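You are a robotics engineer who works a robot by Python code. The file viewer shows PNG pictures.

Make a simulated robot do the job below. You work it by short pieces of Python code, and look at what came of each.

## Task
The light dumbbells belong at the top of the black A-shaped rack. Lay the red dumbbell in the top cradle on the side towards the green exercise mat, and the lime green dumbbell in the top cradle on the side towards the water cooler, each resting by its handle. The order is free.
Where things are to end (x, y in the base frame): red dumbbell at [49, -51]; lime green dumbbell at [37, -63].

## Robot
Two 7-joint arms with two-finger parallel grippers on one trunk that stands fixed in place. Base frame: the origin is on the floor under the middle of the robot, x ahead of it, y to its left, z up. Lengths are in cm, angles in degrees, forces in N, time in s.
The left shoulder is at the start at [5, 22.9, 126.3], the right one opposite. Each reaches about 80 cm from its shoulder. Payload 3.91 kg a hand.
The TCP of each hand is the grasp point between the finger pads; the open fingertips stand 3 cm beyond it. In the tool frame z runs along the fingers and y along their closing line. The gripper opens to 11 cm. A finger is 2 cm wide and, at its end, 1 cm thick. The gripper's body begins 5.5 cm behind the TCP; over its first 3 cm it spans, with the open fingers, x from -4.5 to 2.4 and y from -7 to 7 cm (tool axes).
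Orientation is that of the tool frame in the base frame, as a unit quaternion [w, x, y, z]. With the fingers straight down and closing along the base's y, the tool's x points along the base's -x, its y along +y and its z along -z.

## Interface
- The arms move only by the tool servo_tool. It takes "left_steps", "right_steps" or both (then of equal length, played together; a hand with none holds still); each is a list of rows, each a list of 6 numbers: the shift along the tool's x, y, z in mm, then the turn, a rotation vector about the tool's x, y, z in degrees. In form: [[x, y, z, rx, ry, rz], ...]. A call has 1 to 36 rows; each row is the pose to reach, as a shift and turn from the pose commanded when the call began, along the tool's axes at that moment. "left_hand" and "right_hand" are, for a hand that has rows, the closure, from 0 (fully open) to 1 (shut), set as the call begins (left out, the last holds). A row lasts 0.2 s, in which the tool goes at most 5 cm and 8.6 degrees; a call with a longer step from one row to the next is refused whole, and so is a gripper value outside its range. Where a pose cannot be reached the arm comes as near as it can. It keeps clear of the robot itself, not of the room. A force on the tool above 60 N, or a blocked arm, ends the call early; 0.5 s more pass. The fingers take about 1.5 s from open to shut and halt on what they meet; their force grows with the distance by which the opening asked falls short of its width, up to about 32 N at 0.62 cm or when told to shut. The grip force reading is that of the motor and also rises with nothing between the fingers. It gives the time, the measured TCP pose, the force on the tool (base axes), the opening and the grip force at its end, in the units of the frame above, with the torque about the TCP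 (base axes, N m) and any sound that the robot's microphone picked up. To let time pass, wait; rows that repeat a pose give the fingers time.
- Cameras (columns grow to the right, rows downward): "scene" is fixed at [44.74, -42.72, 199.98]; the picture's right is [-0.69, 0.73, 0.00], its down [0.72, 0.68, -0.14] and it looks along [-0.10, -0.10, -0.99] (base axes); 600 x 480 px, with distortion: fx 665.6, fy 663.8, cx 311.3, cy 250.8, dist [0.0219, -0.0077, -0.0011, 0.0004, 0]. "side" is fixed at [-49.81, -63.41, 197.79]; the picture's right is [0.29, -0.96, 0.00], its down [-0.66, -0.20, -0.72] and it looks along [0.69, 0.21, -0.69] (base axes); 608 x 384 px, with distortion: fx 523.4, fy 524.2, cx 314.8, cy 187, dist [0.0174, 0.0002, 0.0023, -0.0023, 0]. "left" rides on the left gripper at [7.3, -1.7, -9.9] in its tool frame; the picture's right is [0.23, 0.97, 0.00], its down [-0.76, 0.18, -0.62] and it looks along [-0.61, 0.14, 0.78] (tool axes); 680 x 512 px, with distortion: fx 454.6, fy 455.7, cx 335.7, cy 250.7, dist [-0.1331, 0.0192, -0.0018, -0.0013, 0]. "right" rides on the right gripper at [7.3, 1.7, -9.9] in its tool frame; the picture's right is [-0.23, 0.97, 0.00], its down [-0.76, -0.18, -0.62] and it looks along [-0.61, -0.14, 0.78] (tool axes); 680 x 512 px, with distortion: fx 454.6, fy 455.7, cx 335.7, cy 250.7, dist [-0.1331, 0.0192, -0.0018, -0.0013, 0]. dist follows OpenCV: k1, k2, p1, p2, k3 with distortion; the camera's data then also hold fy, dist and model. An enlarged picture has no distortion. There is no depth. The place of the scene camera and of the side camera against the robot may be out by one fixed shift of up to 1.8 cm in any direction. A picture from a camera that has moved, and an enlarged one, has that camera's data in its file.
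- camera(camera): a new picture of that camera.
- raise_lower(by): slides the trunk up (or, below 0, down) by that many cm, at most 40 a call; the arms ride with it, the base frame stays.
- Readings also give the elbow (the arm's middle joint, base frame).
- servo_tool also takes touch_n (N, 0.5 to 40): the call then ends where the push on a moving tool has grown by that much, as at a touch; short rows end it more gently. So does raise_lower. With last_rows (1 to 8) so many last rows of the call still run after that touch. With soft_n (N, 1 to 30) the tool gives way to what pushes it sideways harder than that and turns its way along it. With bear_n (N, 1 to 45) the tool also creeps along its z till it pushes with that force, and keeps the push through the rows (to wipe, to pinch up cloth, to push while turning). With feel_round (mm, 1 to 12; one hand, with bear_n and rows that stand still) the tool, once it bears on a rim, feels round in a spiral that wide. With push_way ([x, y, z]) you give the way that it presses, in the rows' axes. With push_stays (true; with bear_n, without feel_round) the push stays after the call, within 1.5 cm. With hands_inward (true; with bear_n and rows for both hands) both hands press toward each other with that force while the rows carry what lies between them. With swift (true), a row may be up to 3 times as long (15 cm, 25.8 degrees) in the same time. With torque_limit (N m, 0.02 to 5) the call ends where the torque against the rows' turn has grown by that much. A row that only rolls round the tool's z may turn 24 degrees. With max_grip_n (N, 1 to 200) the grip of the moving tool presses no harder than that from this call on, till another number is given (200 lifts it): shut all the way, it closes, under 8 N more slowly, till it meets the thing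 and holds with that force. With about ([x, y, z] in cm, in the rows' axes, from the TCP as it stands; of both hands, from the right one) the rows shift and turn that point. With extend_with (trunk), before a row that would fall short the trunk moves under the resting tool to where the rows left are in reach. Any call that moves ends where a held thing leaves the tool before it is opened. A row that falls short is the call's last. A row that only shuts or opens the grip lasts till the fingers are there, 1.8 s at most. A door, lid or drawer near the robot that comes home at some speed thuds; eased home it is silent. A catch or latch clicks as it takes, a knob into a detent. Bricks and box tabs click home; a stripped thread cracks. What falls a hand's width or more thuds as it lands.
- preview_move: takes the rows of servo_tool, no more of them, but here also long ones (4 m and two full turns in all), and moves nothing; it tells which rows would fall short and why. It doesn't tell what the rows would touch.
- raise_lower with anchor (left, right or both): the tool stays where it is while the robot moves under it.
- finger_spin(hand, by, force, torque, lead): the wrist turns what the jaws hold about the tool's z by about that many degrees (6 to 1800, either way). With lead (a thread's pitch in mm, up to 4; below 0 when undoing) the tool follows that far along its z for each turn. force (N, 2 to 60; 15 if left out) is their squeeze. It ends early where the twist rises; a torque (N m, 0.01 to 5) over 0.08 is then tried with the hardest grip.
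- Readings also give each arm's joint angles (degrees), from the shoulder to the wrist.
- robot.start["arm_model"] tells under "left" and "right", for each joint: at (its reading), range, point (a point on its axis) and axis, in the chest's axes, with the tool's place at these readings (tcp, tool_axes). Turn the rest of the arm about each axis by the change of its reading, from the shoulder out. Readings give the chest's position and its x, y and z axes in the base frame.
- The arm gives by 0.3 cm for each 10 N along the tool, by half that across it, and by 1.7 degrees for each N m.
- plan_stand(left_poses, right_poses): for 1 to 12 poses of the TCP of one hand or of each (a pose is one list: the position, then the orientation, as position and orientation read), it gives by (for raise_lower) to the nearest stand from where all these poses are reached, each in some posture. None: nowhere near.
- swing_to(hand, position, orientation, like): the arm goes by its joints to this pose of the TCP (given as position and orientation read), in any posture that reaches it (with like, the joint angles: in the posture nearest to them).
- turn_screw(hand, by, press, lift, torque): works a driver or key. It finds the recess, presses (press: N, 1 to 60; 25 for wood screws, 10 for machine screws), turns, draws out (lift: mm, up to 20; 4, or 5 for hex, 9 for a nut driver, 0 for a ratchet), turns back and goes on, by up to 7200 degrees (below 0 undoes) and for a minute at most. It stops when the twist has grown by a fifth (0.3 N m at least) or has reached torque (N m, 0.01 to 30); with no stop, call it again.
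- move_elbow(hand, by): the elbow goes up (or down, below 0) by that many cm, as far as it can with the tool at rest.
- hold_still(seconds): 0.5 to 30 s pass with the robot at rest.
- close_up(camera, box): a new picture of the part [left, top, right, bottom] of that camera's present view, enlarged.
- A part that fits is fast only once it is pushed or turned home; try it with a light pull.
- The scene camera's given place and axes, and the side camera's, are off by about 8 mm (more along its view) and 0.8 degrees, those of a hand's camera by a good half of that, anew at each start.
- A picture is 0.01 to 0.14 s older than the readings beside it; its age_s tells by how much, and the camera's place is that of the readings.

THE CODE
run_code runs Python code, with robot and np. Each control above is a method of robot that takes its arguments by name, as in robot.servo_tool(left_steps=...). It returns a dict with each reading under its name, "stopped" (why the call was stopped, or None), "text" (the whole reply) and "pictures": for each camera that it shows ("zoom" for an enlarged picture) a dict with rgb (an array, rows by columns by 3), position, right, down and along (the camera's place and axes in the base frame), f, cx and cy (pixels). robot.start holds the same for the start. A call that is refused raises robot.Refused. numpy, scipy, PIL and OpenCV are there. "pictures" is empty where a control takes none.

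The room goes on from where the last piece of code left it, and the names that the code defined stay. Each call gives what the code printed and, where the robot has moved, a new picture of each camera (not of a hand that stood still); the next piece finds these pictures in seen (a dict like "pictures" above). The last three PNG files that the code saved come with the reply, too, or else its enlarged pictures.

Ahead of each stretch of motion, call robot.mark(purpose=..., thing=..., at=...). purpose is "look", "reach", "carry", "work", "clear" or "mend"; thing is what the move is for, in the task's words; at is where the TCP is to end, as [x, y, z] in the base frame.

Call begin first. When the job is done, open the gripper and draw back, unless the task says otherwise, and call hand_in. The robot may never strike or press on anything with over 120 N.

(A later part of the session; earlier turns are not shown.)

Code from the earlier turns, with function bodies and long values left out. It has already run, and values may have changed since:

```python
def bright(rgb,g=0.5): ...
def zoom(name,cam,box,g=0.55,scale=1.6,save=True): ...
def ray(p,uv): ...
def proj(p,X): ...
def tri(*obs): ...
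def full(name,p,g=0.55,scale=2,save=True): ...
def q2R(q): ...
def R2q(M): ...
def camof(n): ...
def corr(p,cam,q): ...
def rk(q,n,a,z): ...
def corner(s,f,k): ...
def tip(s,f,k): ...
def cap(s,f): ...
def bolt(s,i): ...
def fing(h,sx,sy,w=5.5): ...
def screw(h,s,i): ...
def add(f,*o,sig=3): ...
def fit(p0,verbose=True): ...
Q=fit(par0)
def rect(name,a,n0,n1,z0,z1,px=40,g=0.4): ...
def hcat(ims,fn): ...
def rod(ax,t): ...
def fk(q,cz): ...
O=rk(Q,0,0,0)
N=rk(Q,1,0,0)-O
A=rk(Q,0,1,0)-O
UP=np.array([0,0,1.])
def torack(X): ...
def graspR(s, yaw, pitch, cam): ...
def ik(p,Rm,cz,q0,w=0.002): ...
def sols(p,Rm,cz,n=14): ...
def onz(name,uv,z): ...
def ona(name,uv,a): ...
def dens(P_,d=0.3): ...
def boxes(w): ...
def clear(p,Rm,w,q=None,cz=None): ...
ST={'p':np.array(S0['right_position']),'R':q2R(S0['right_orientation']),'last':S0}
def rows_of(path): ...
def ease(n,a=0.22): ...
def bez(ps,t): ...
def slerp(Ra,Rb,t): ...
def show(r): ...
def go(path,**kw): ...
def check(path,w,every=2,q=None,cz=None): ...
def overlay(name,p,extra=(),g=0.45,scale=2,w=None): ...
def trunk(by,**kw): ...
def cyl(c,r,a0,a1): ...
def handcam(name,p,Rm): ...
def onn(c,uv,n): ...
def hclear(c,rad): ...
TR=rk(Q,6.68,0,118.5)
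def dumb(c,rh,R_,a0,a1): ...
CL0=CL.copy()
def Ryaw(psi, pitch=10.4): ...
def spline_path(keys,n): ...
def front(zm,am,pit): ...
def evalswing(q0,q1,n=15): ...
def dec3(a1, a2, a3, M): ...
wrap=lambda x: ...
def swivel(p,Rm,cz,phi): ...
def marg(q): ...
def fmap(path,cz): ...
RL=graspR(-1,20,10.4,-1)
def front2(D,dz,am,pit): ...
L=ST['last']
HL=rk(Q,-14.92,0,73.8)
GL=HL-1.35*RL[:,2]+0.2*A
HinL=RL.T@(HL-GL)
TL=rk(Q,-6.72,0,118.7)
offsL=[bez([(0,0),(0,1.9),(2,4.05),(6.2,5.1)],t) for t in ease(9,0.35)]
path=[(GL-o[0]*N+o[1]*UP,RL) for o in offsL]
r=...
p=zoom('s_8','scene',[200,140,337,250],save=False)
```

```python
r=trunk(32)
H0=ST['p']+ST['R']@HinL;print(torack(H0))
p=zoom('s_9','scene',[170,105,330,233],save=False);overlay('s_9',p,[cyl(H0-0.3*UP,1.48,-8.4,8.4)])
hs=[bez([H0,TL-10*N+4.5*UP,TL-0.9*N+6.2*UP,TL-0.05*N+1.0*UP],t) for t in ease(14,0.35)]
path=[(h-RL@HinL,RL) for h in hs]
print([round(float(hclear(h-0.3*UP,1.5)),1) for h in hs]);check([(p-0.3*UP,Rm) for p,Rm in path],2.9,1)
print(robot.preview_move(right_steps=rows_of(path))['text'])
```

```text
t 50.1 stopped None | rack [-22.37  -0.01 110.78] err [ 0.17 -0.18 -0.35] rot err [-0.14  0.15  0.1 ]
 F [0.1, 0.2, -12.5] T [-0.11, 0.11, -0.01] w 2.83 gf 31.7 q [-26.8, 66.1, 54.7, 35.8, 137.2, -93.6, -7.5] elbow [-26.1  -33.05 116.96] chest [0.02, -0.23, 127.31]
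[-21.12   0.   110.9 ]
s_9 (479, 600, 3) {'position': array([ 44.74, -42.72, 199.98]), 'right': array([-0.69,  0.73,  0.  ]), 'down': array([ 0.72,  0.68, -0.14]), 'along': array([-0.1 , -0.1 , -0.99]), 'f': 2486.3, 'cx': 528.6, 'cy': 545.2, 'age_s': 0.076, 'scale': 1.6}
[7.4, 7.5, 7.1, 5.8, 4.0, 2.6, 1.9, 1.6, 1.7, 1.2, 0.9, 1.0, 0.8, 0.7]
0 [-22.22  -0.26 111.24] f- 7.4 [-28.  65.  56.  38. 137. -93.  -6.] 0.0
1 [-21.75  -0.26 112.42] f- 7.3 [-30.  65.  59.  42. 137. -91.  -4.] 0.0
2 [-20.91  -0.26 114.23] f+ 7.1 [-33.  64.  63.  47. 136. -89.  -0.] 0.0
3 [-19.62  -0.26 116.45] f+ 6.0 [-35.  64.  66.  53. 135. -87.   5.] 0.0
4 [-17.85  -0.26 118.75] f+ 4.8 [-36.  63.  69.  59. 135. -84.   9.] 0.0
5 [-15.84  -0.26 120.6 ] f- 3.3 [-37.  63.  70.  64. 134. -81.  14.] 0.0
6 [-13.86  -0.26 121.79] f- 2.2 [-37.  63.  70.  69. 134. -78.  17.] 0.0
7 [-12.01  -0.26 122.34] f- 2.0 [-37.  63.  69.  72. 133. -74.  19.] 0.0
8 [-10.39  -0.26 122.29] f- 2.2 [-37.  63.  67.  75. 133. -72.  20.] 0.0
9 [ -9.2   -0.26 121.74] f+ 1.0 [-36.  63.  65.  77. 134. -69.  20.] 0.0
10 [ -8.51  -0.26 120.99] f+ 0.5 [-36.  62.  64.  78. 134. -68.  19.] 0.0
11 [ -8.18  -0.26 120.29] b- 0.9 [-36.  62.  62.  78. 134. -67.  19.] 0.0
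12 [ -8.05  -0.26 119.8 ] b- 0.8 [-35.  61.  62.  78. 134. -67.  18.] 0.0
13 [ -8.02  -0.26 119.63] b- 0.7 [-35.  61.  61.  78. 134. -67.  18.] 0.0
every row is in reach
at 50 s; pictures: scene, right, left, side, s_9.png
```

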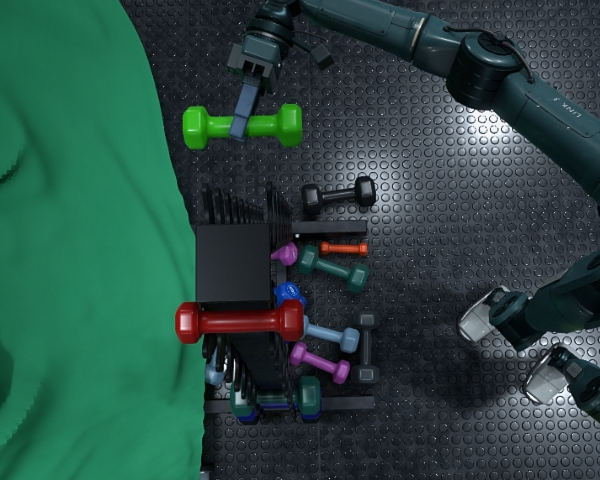

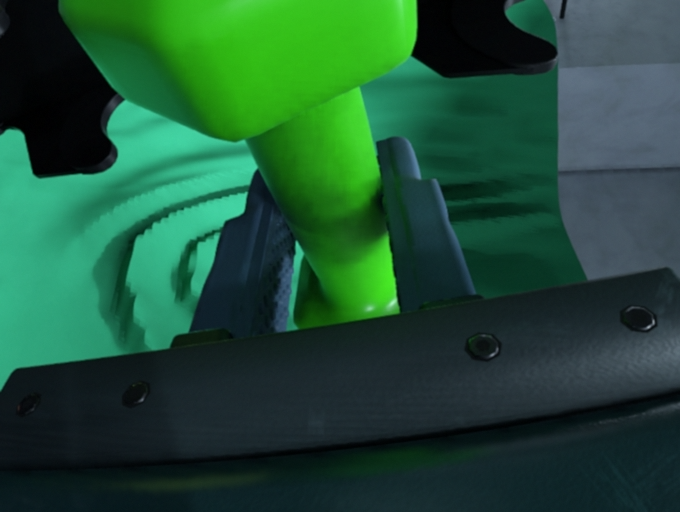

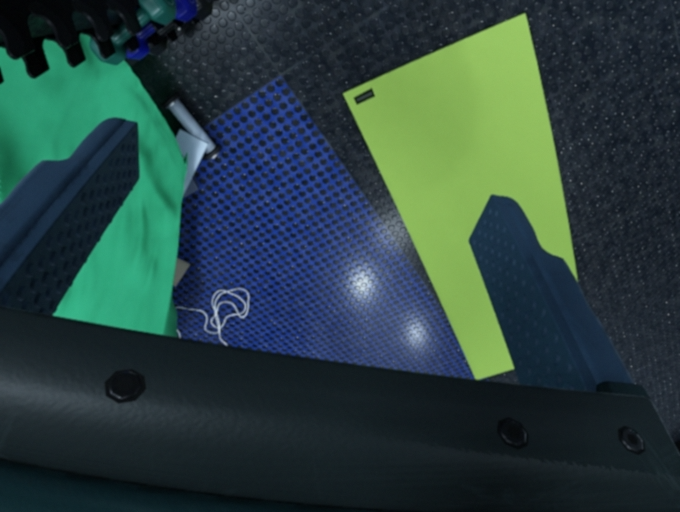

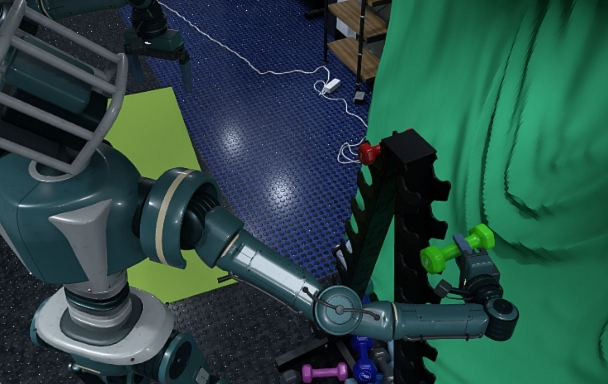

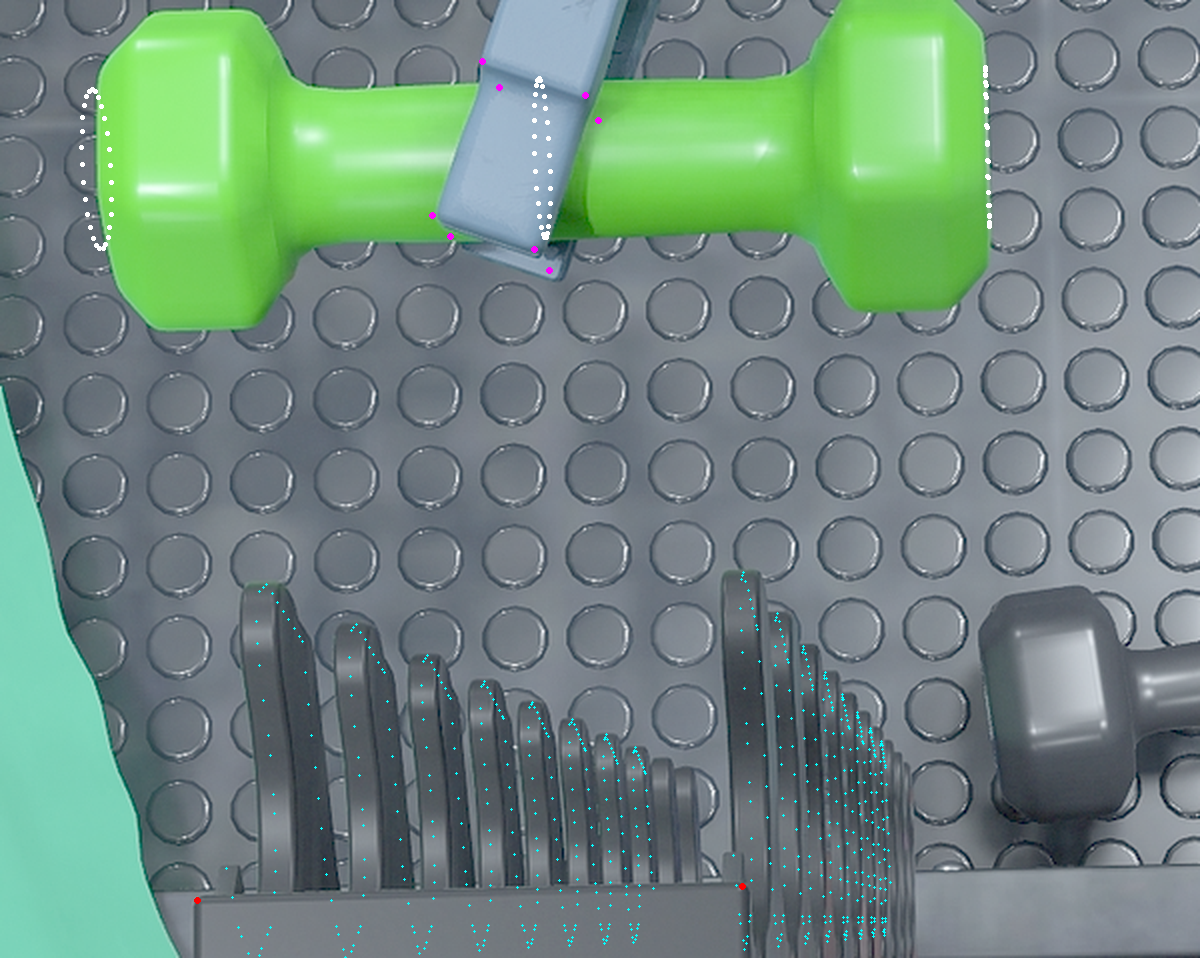

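```python
TL=rk(Q,-6.72,0.08,118.7)
hs=[bez([H0,TL-10*N+4.7*UP,TL-1.1*N+6.0*UP,TL-0.07*N+1.0*UP],t) for t in ease(14,0.35)]
r=go([(h-RL@HinL,RL) for h in hs])
if not r['stopped'] and abs(r['right_contact_force'][2]+13.2)<2.5 and np.linalg.norm(r['right_contact_force'][:2])<3:
    r=go([(TL+d*UP-RL@HinL,RL) for d in(0.7,0.4,0.15,-0.05,-0.25,-0.45)],touch_n=11)
p=zoom('d_10','side',[350,115,490,203],scale=2)
p=zoom('s_10','scene',[165,150,315,270],scale=2)
```

```text
t 53.8 stopped None | rack [ -8.03  -0.13 119.9 ] err [ 0.05 -0.03 -0.03] rot err [0.04 0.22 0.07]
 F [-1.0, -0.1, -13.0] T [-0.1, 0.11, -0.01] w 2.83 gf 31.9 q [-36.0, 61.9, 61.5, 78.0, 134.7, -66.5, 17.5] elbow [-28.15 -35.93 116.46] chest [0.06, -0.13, 127.52]
["right joints allow a turn about the tool's z of: [160.0, -200.0]"]
t 55.8 stopped stopped in row 6 (right hand): the force on the tool changed by as much as was asked; the commanded pose now lies on the row's line, as far along as the tool got | rack [ -7.86  -0.1  119.02] err [0. 0. 0.] rot err [0. 0. 0.]
 F [1.3, 0.3, -5.6] T [-0.13, 0.01, -0.01] w 2.83 gf 32.4 q [-35.1, 61.1, 60.1, 77.9, 134.6, -66.3, 16.4] elbow [-27.43 -36.04 115.93] chest [0.06, -0.02, 127.43]
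["right joints allow a turn about the tool's z of: [170.0, -200.0]", "stopped in row 6 (right hand): the force on the tool changed by as much as was asked; the commanded pose now lies on the row's line, as far along as the tool got"]
d_10 (384, 608, 3) {'position': array([-49.81, -63.41, 197.79]), 'right': array([ 0.29, -0.96,  0.  ]), 'down': array([-0.66, -0.2 , -0.72]), 'along': array([ 0.69,  0.21, -0.69]), 'f': 2270.2, 'cx': -152.7, 'cy': 313.7, 'age_s': 0.106, 'scale': 2}
s_10 (479, 600, 3) {'position': array([ 44.74, -42.72, 199.98]), 'right': array([-0.69,  0.73,  0.  ]), 'down': array([ 0.72,  0.68, -0.14]), 'along': array([-0.1 , -0.1 , -0.99]), 'f': 2651.3, 'cx': 583.8, 'cy': 402.0, 'age_s': 0.056, 'scale': 2}
at 56 s; pictures: scene, right, side, d_10.png, s_10.png
```

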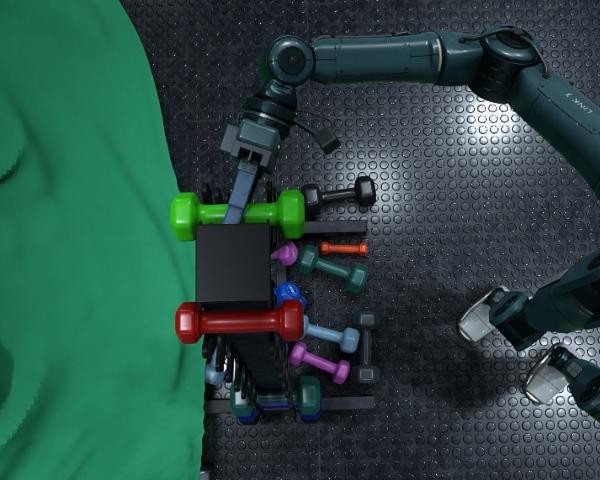

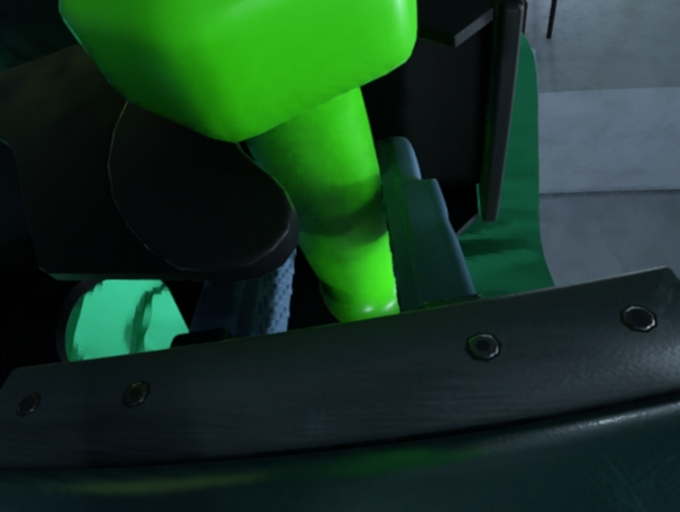

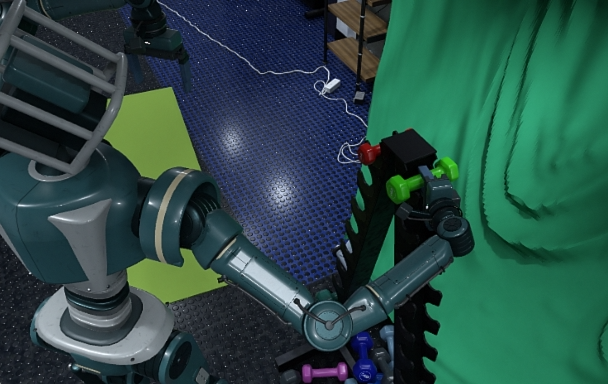

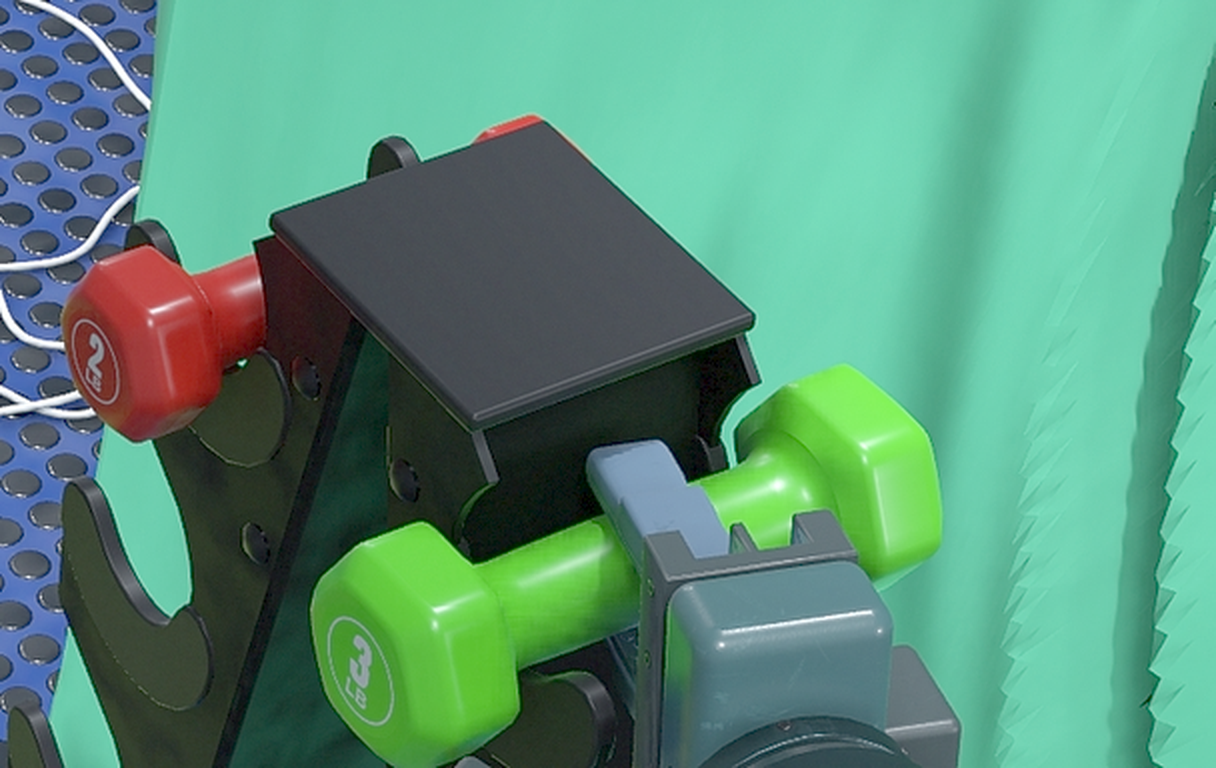

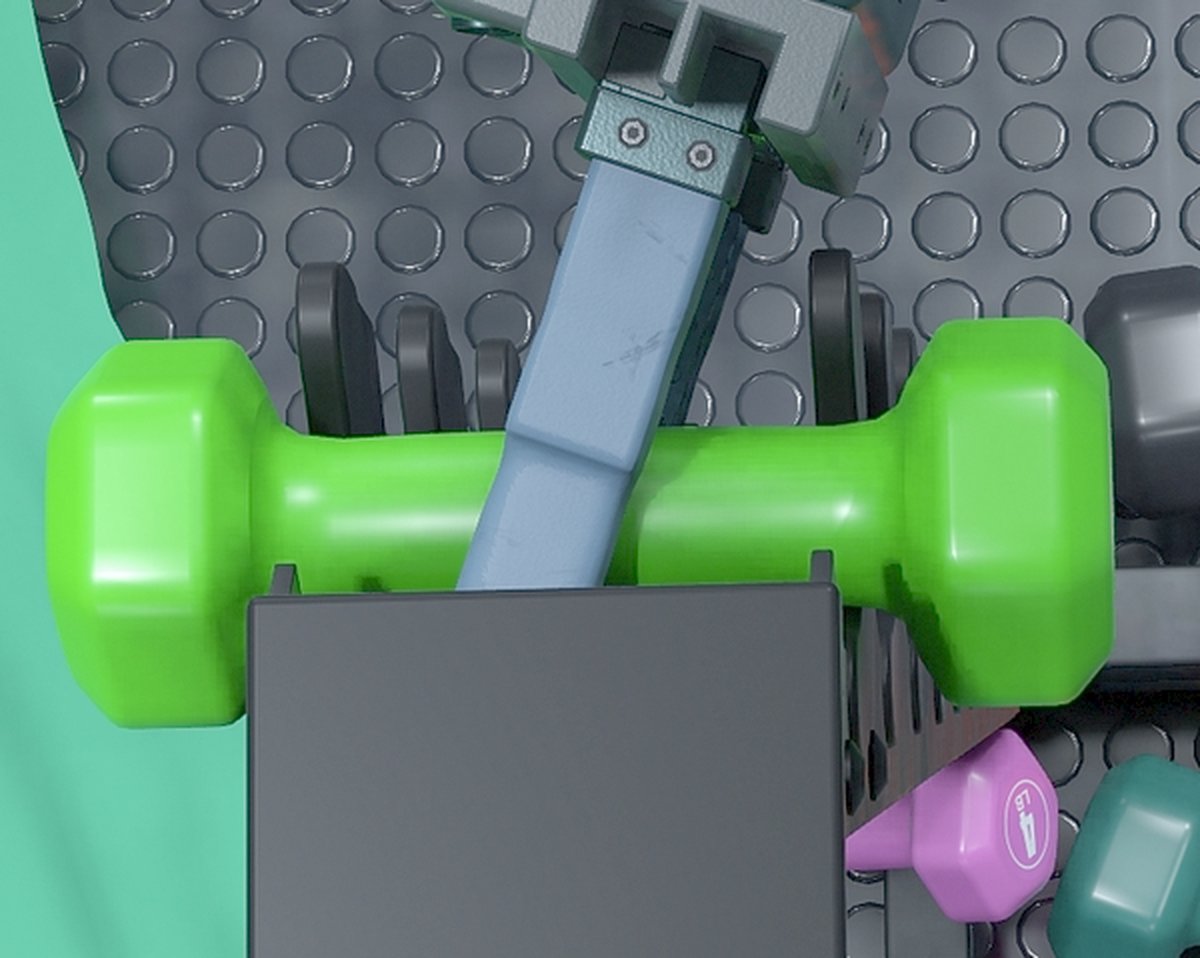

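```python
ST['R']=RL.copy();ST['p']=rk(Q,-7.97,-0.18,119.0)
Rend=graspR(-1,32,10.4,-1);pend=rk(Q,-25,-8,122)
path=[(bez([ST['p'],ST['p']-10*RL[:,2]+0.5*A,pend],t),slerp(RL,Rend,max(0,(t-0.35)/0.65))) for t in ease(10,0.35)]
print([round(float(min(clear(p,Rm,6.1).values())),1) for p,Rm in path])
txt=robot.preview_move(right_steps=rows_of(path))['text'];print(txt)
robot.mark(purpose='clear',thing='lime green dumbbell',at=[float(v) for v in pend])
r=go([(ST['p'],ST['R'])],right_hand=0.46)
if 'every row' in txt and r['right_grip_width']>5.5 and np.linalg.norm(r['right_contact_force'])<3:
    r=go(path)
p=zoom('d_11','side',[345,120,485,208],scale=2)
p=zoom('s_11','scene',[135,178,355,354],scale=2)
p=zoom('s_12','scene',[170,160,400,440],scale=1,g=1)
```

```text
[0.7, 1.2, 1.5, 1.5, 3.2, 5.8, 8.4, 10.3, 11.4, 11.8]
every row is in reach
t 57.8 stopped None | rack [ -7.8   -0.23 119.  ] err [0.09 0.16 0.  ] rot err [-0.2   0.01 -0.14]
 F [0.6, -0.2, 0.0] T [-0.01, 0.01, -0.02] w 5.95 gf 0.0 q [-34.8, 61.2, 59.6, 77.4, 134.7, -66.4, 16.1] elbow [-27.38 -35.82 115.9 ] chest [0.03, -0.01, 127.43]
["right joints allow a turn about the tool's z of: [170.0, -200.0]"]
t 60.1 stopped None | rack [-25.15  -7.8  121.73] err [ 0.03 -0.24 -0.27] rot err [-0.05  0.23 -0.15]
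 F [-0.4, 0.4, 0.1] T [-0.03, -0.02, 0.01] w 5.95 gf 0.0 q [-47.2, 47.6, 90.9, 75.9, 128.8, -82.1, 19.0] elbow [-29.96 -44.04 114.22] chest [0.03, -0.01, 127.43]
["right joints allow a turn about the tool's z of: [160.0, -200.0]"]
d_11 (384, 608, 3) {'position': array([-49.81, -63.41, 197.79]), 'right': array([ 0.29, -0.96,  0.  ]), 'down': array([-0.66, -0.2 , -0.72]), 'along': array([ 0.69,  0.21, -0.69]), 'f': 2271.6, 'cx': -131.2, 'cy': 291.8, 'age_s': 0.104, 'scale': 2}
s_11 (479, 600, 3) {'position': array([ 44.74, -42.72, 199.98]), 'right': array([-0.69,  0.73,  0.  ]), 'down': array([ 0.72,  0.68, -0.14]), 'along': array([-0.1 , -0.1 , -0.99]), 'f': 1806.7, 'cx': 479.7, 'cy': 197.8, 'age_s': 0.054, 'scale': 2}
s_12 (479, 600, 3) {'position': array([ 44.74, -42.72, 199.98]), 'right': array([-0.69,  0.73,  0.  ]), 'down': array([ 0.72,  0.68, -0.14]), 'along': array([-0.1 , -0.1 , -0.99]), 'f': 1135.9, 'cx': 344.7, 'cy': 155.2, 'age_s': 0.054, 'scale': 1}
at 60 s; pictures: scene, right, side, d_11.png, s_11.png, s_12.png
```

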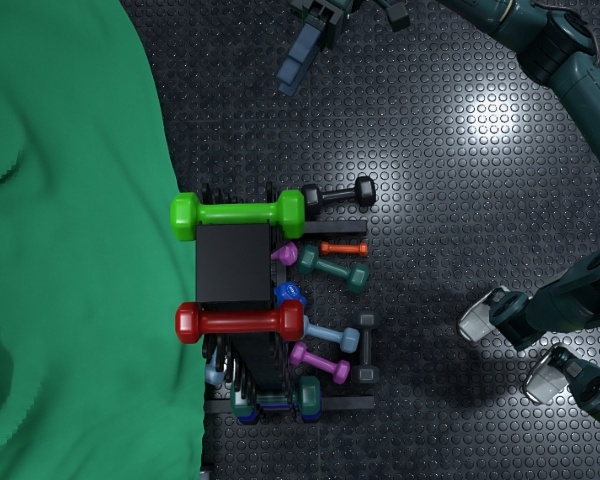

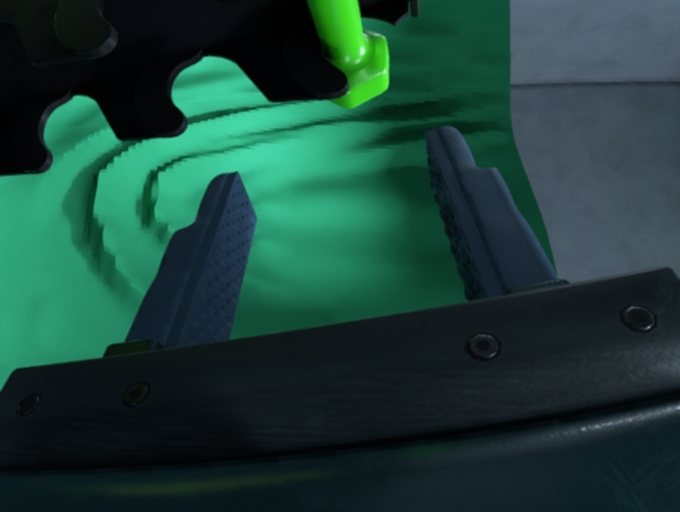

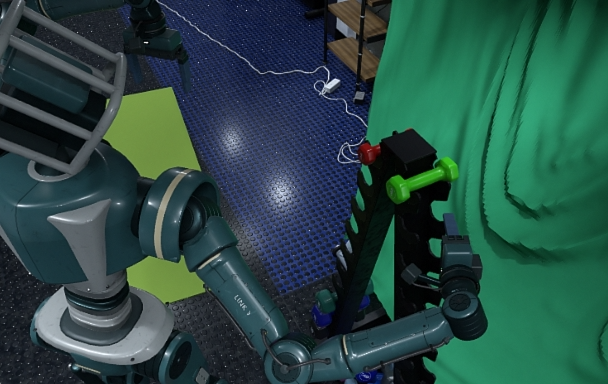

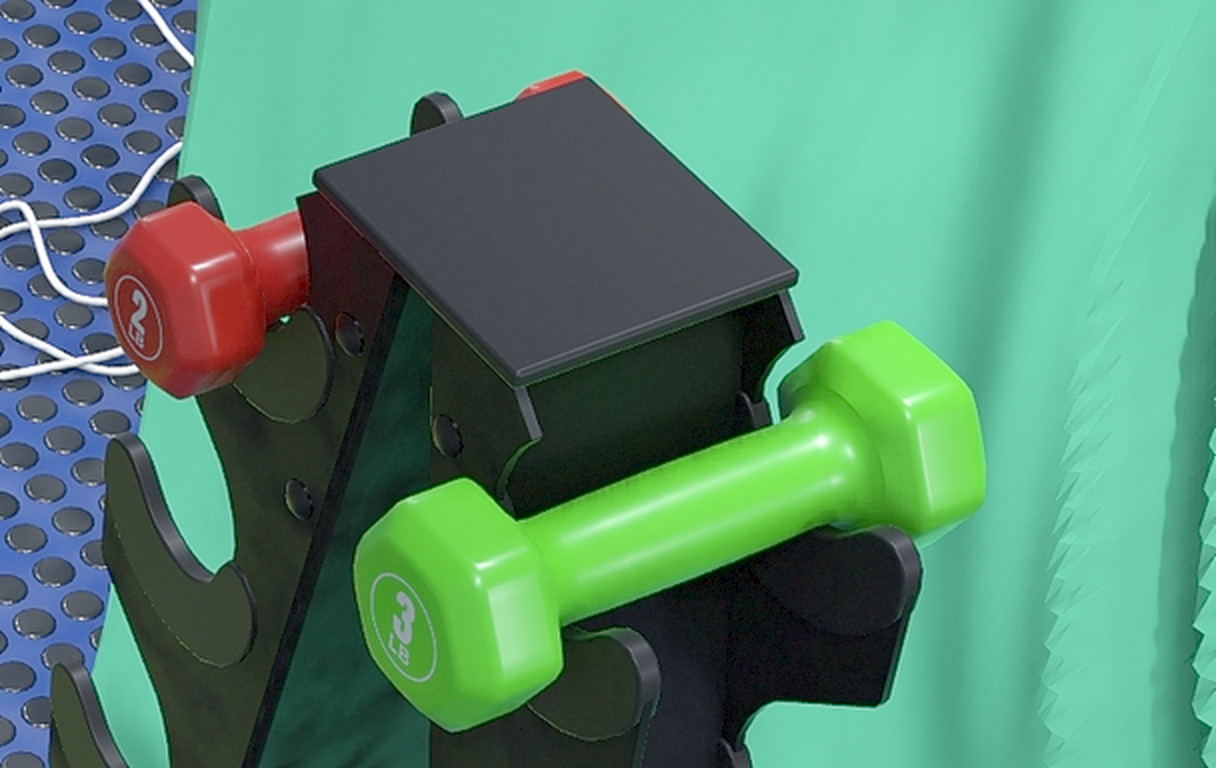

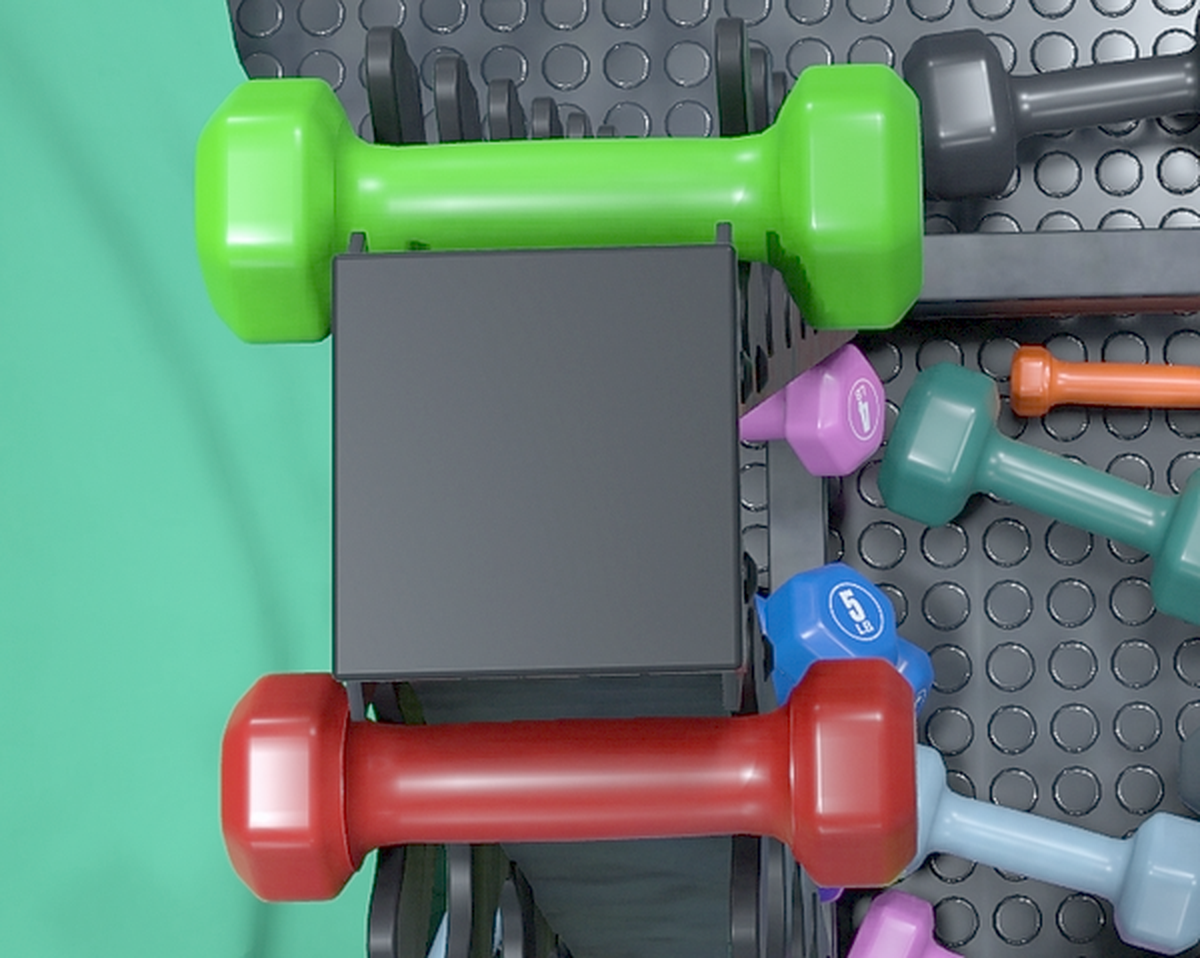

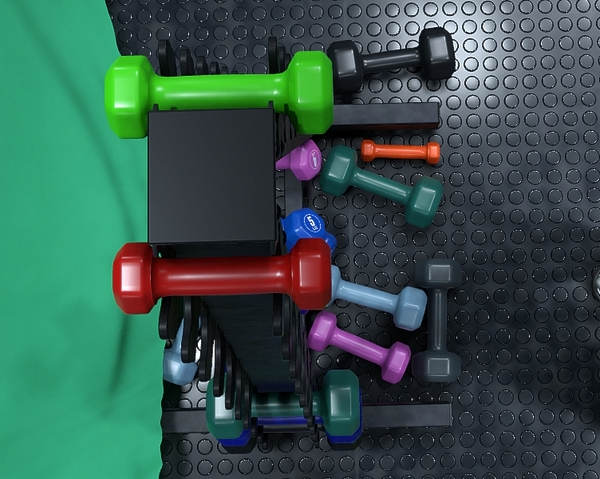

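```python
for nm,uvs,tg in(('red',[(221,787),(917,772)],(49,-51)),('lime',[(196,208),(922,194)],(37,-63))):
    m=np.mean([onz('s_11',uv,118.5) for uv in uvs],0);X=rk(Q,*m);print(nm,m,X,np.linalg.norm(X[:2]-tg))
print(torack(tri((corr('d_11','side',Q),(138,318)),(corr('s_11','scene',Q),(917,772)))[0]),torack(tri((corr('d_11','side',Q),(404,626)),(corr('s_11','scene',Q),(922,194)))[0]))
```

```text
red [  6.63  -0.12 118.5 ] [ 47.53 -52.16 118.5 ] 1.870366932426828
lime [ -6.75  -0.03 118.5 ] [ 38.14 -61.68 118.5 ] 1.742041329949546
[  6.69  -8.05 118.45] [ -6.68  -8.46 118.56]
at 60 s; pictures: none, as the robot has not moved
```

Request:
hand_in()

```text
Handed in.
```

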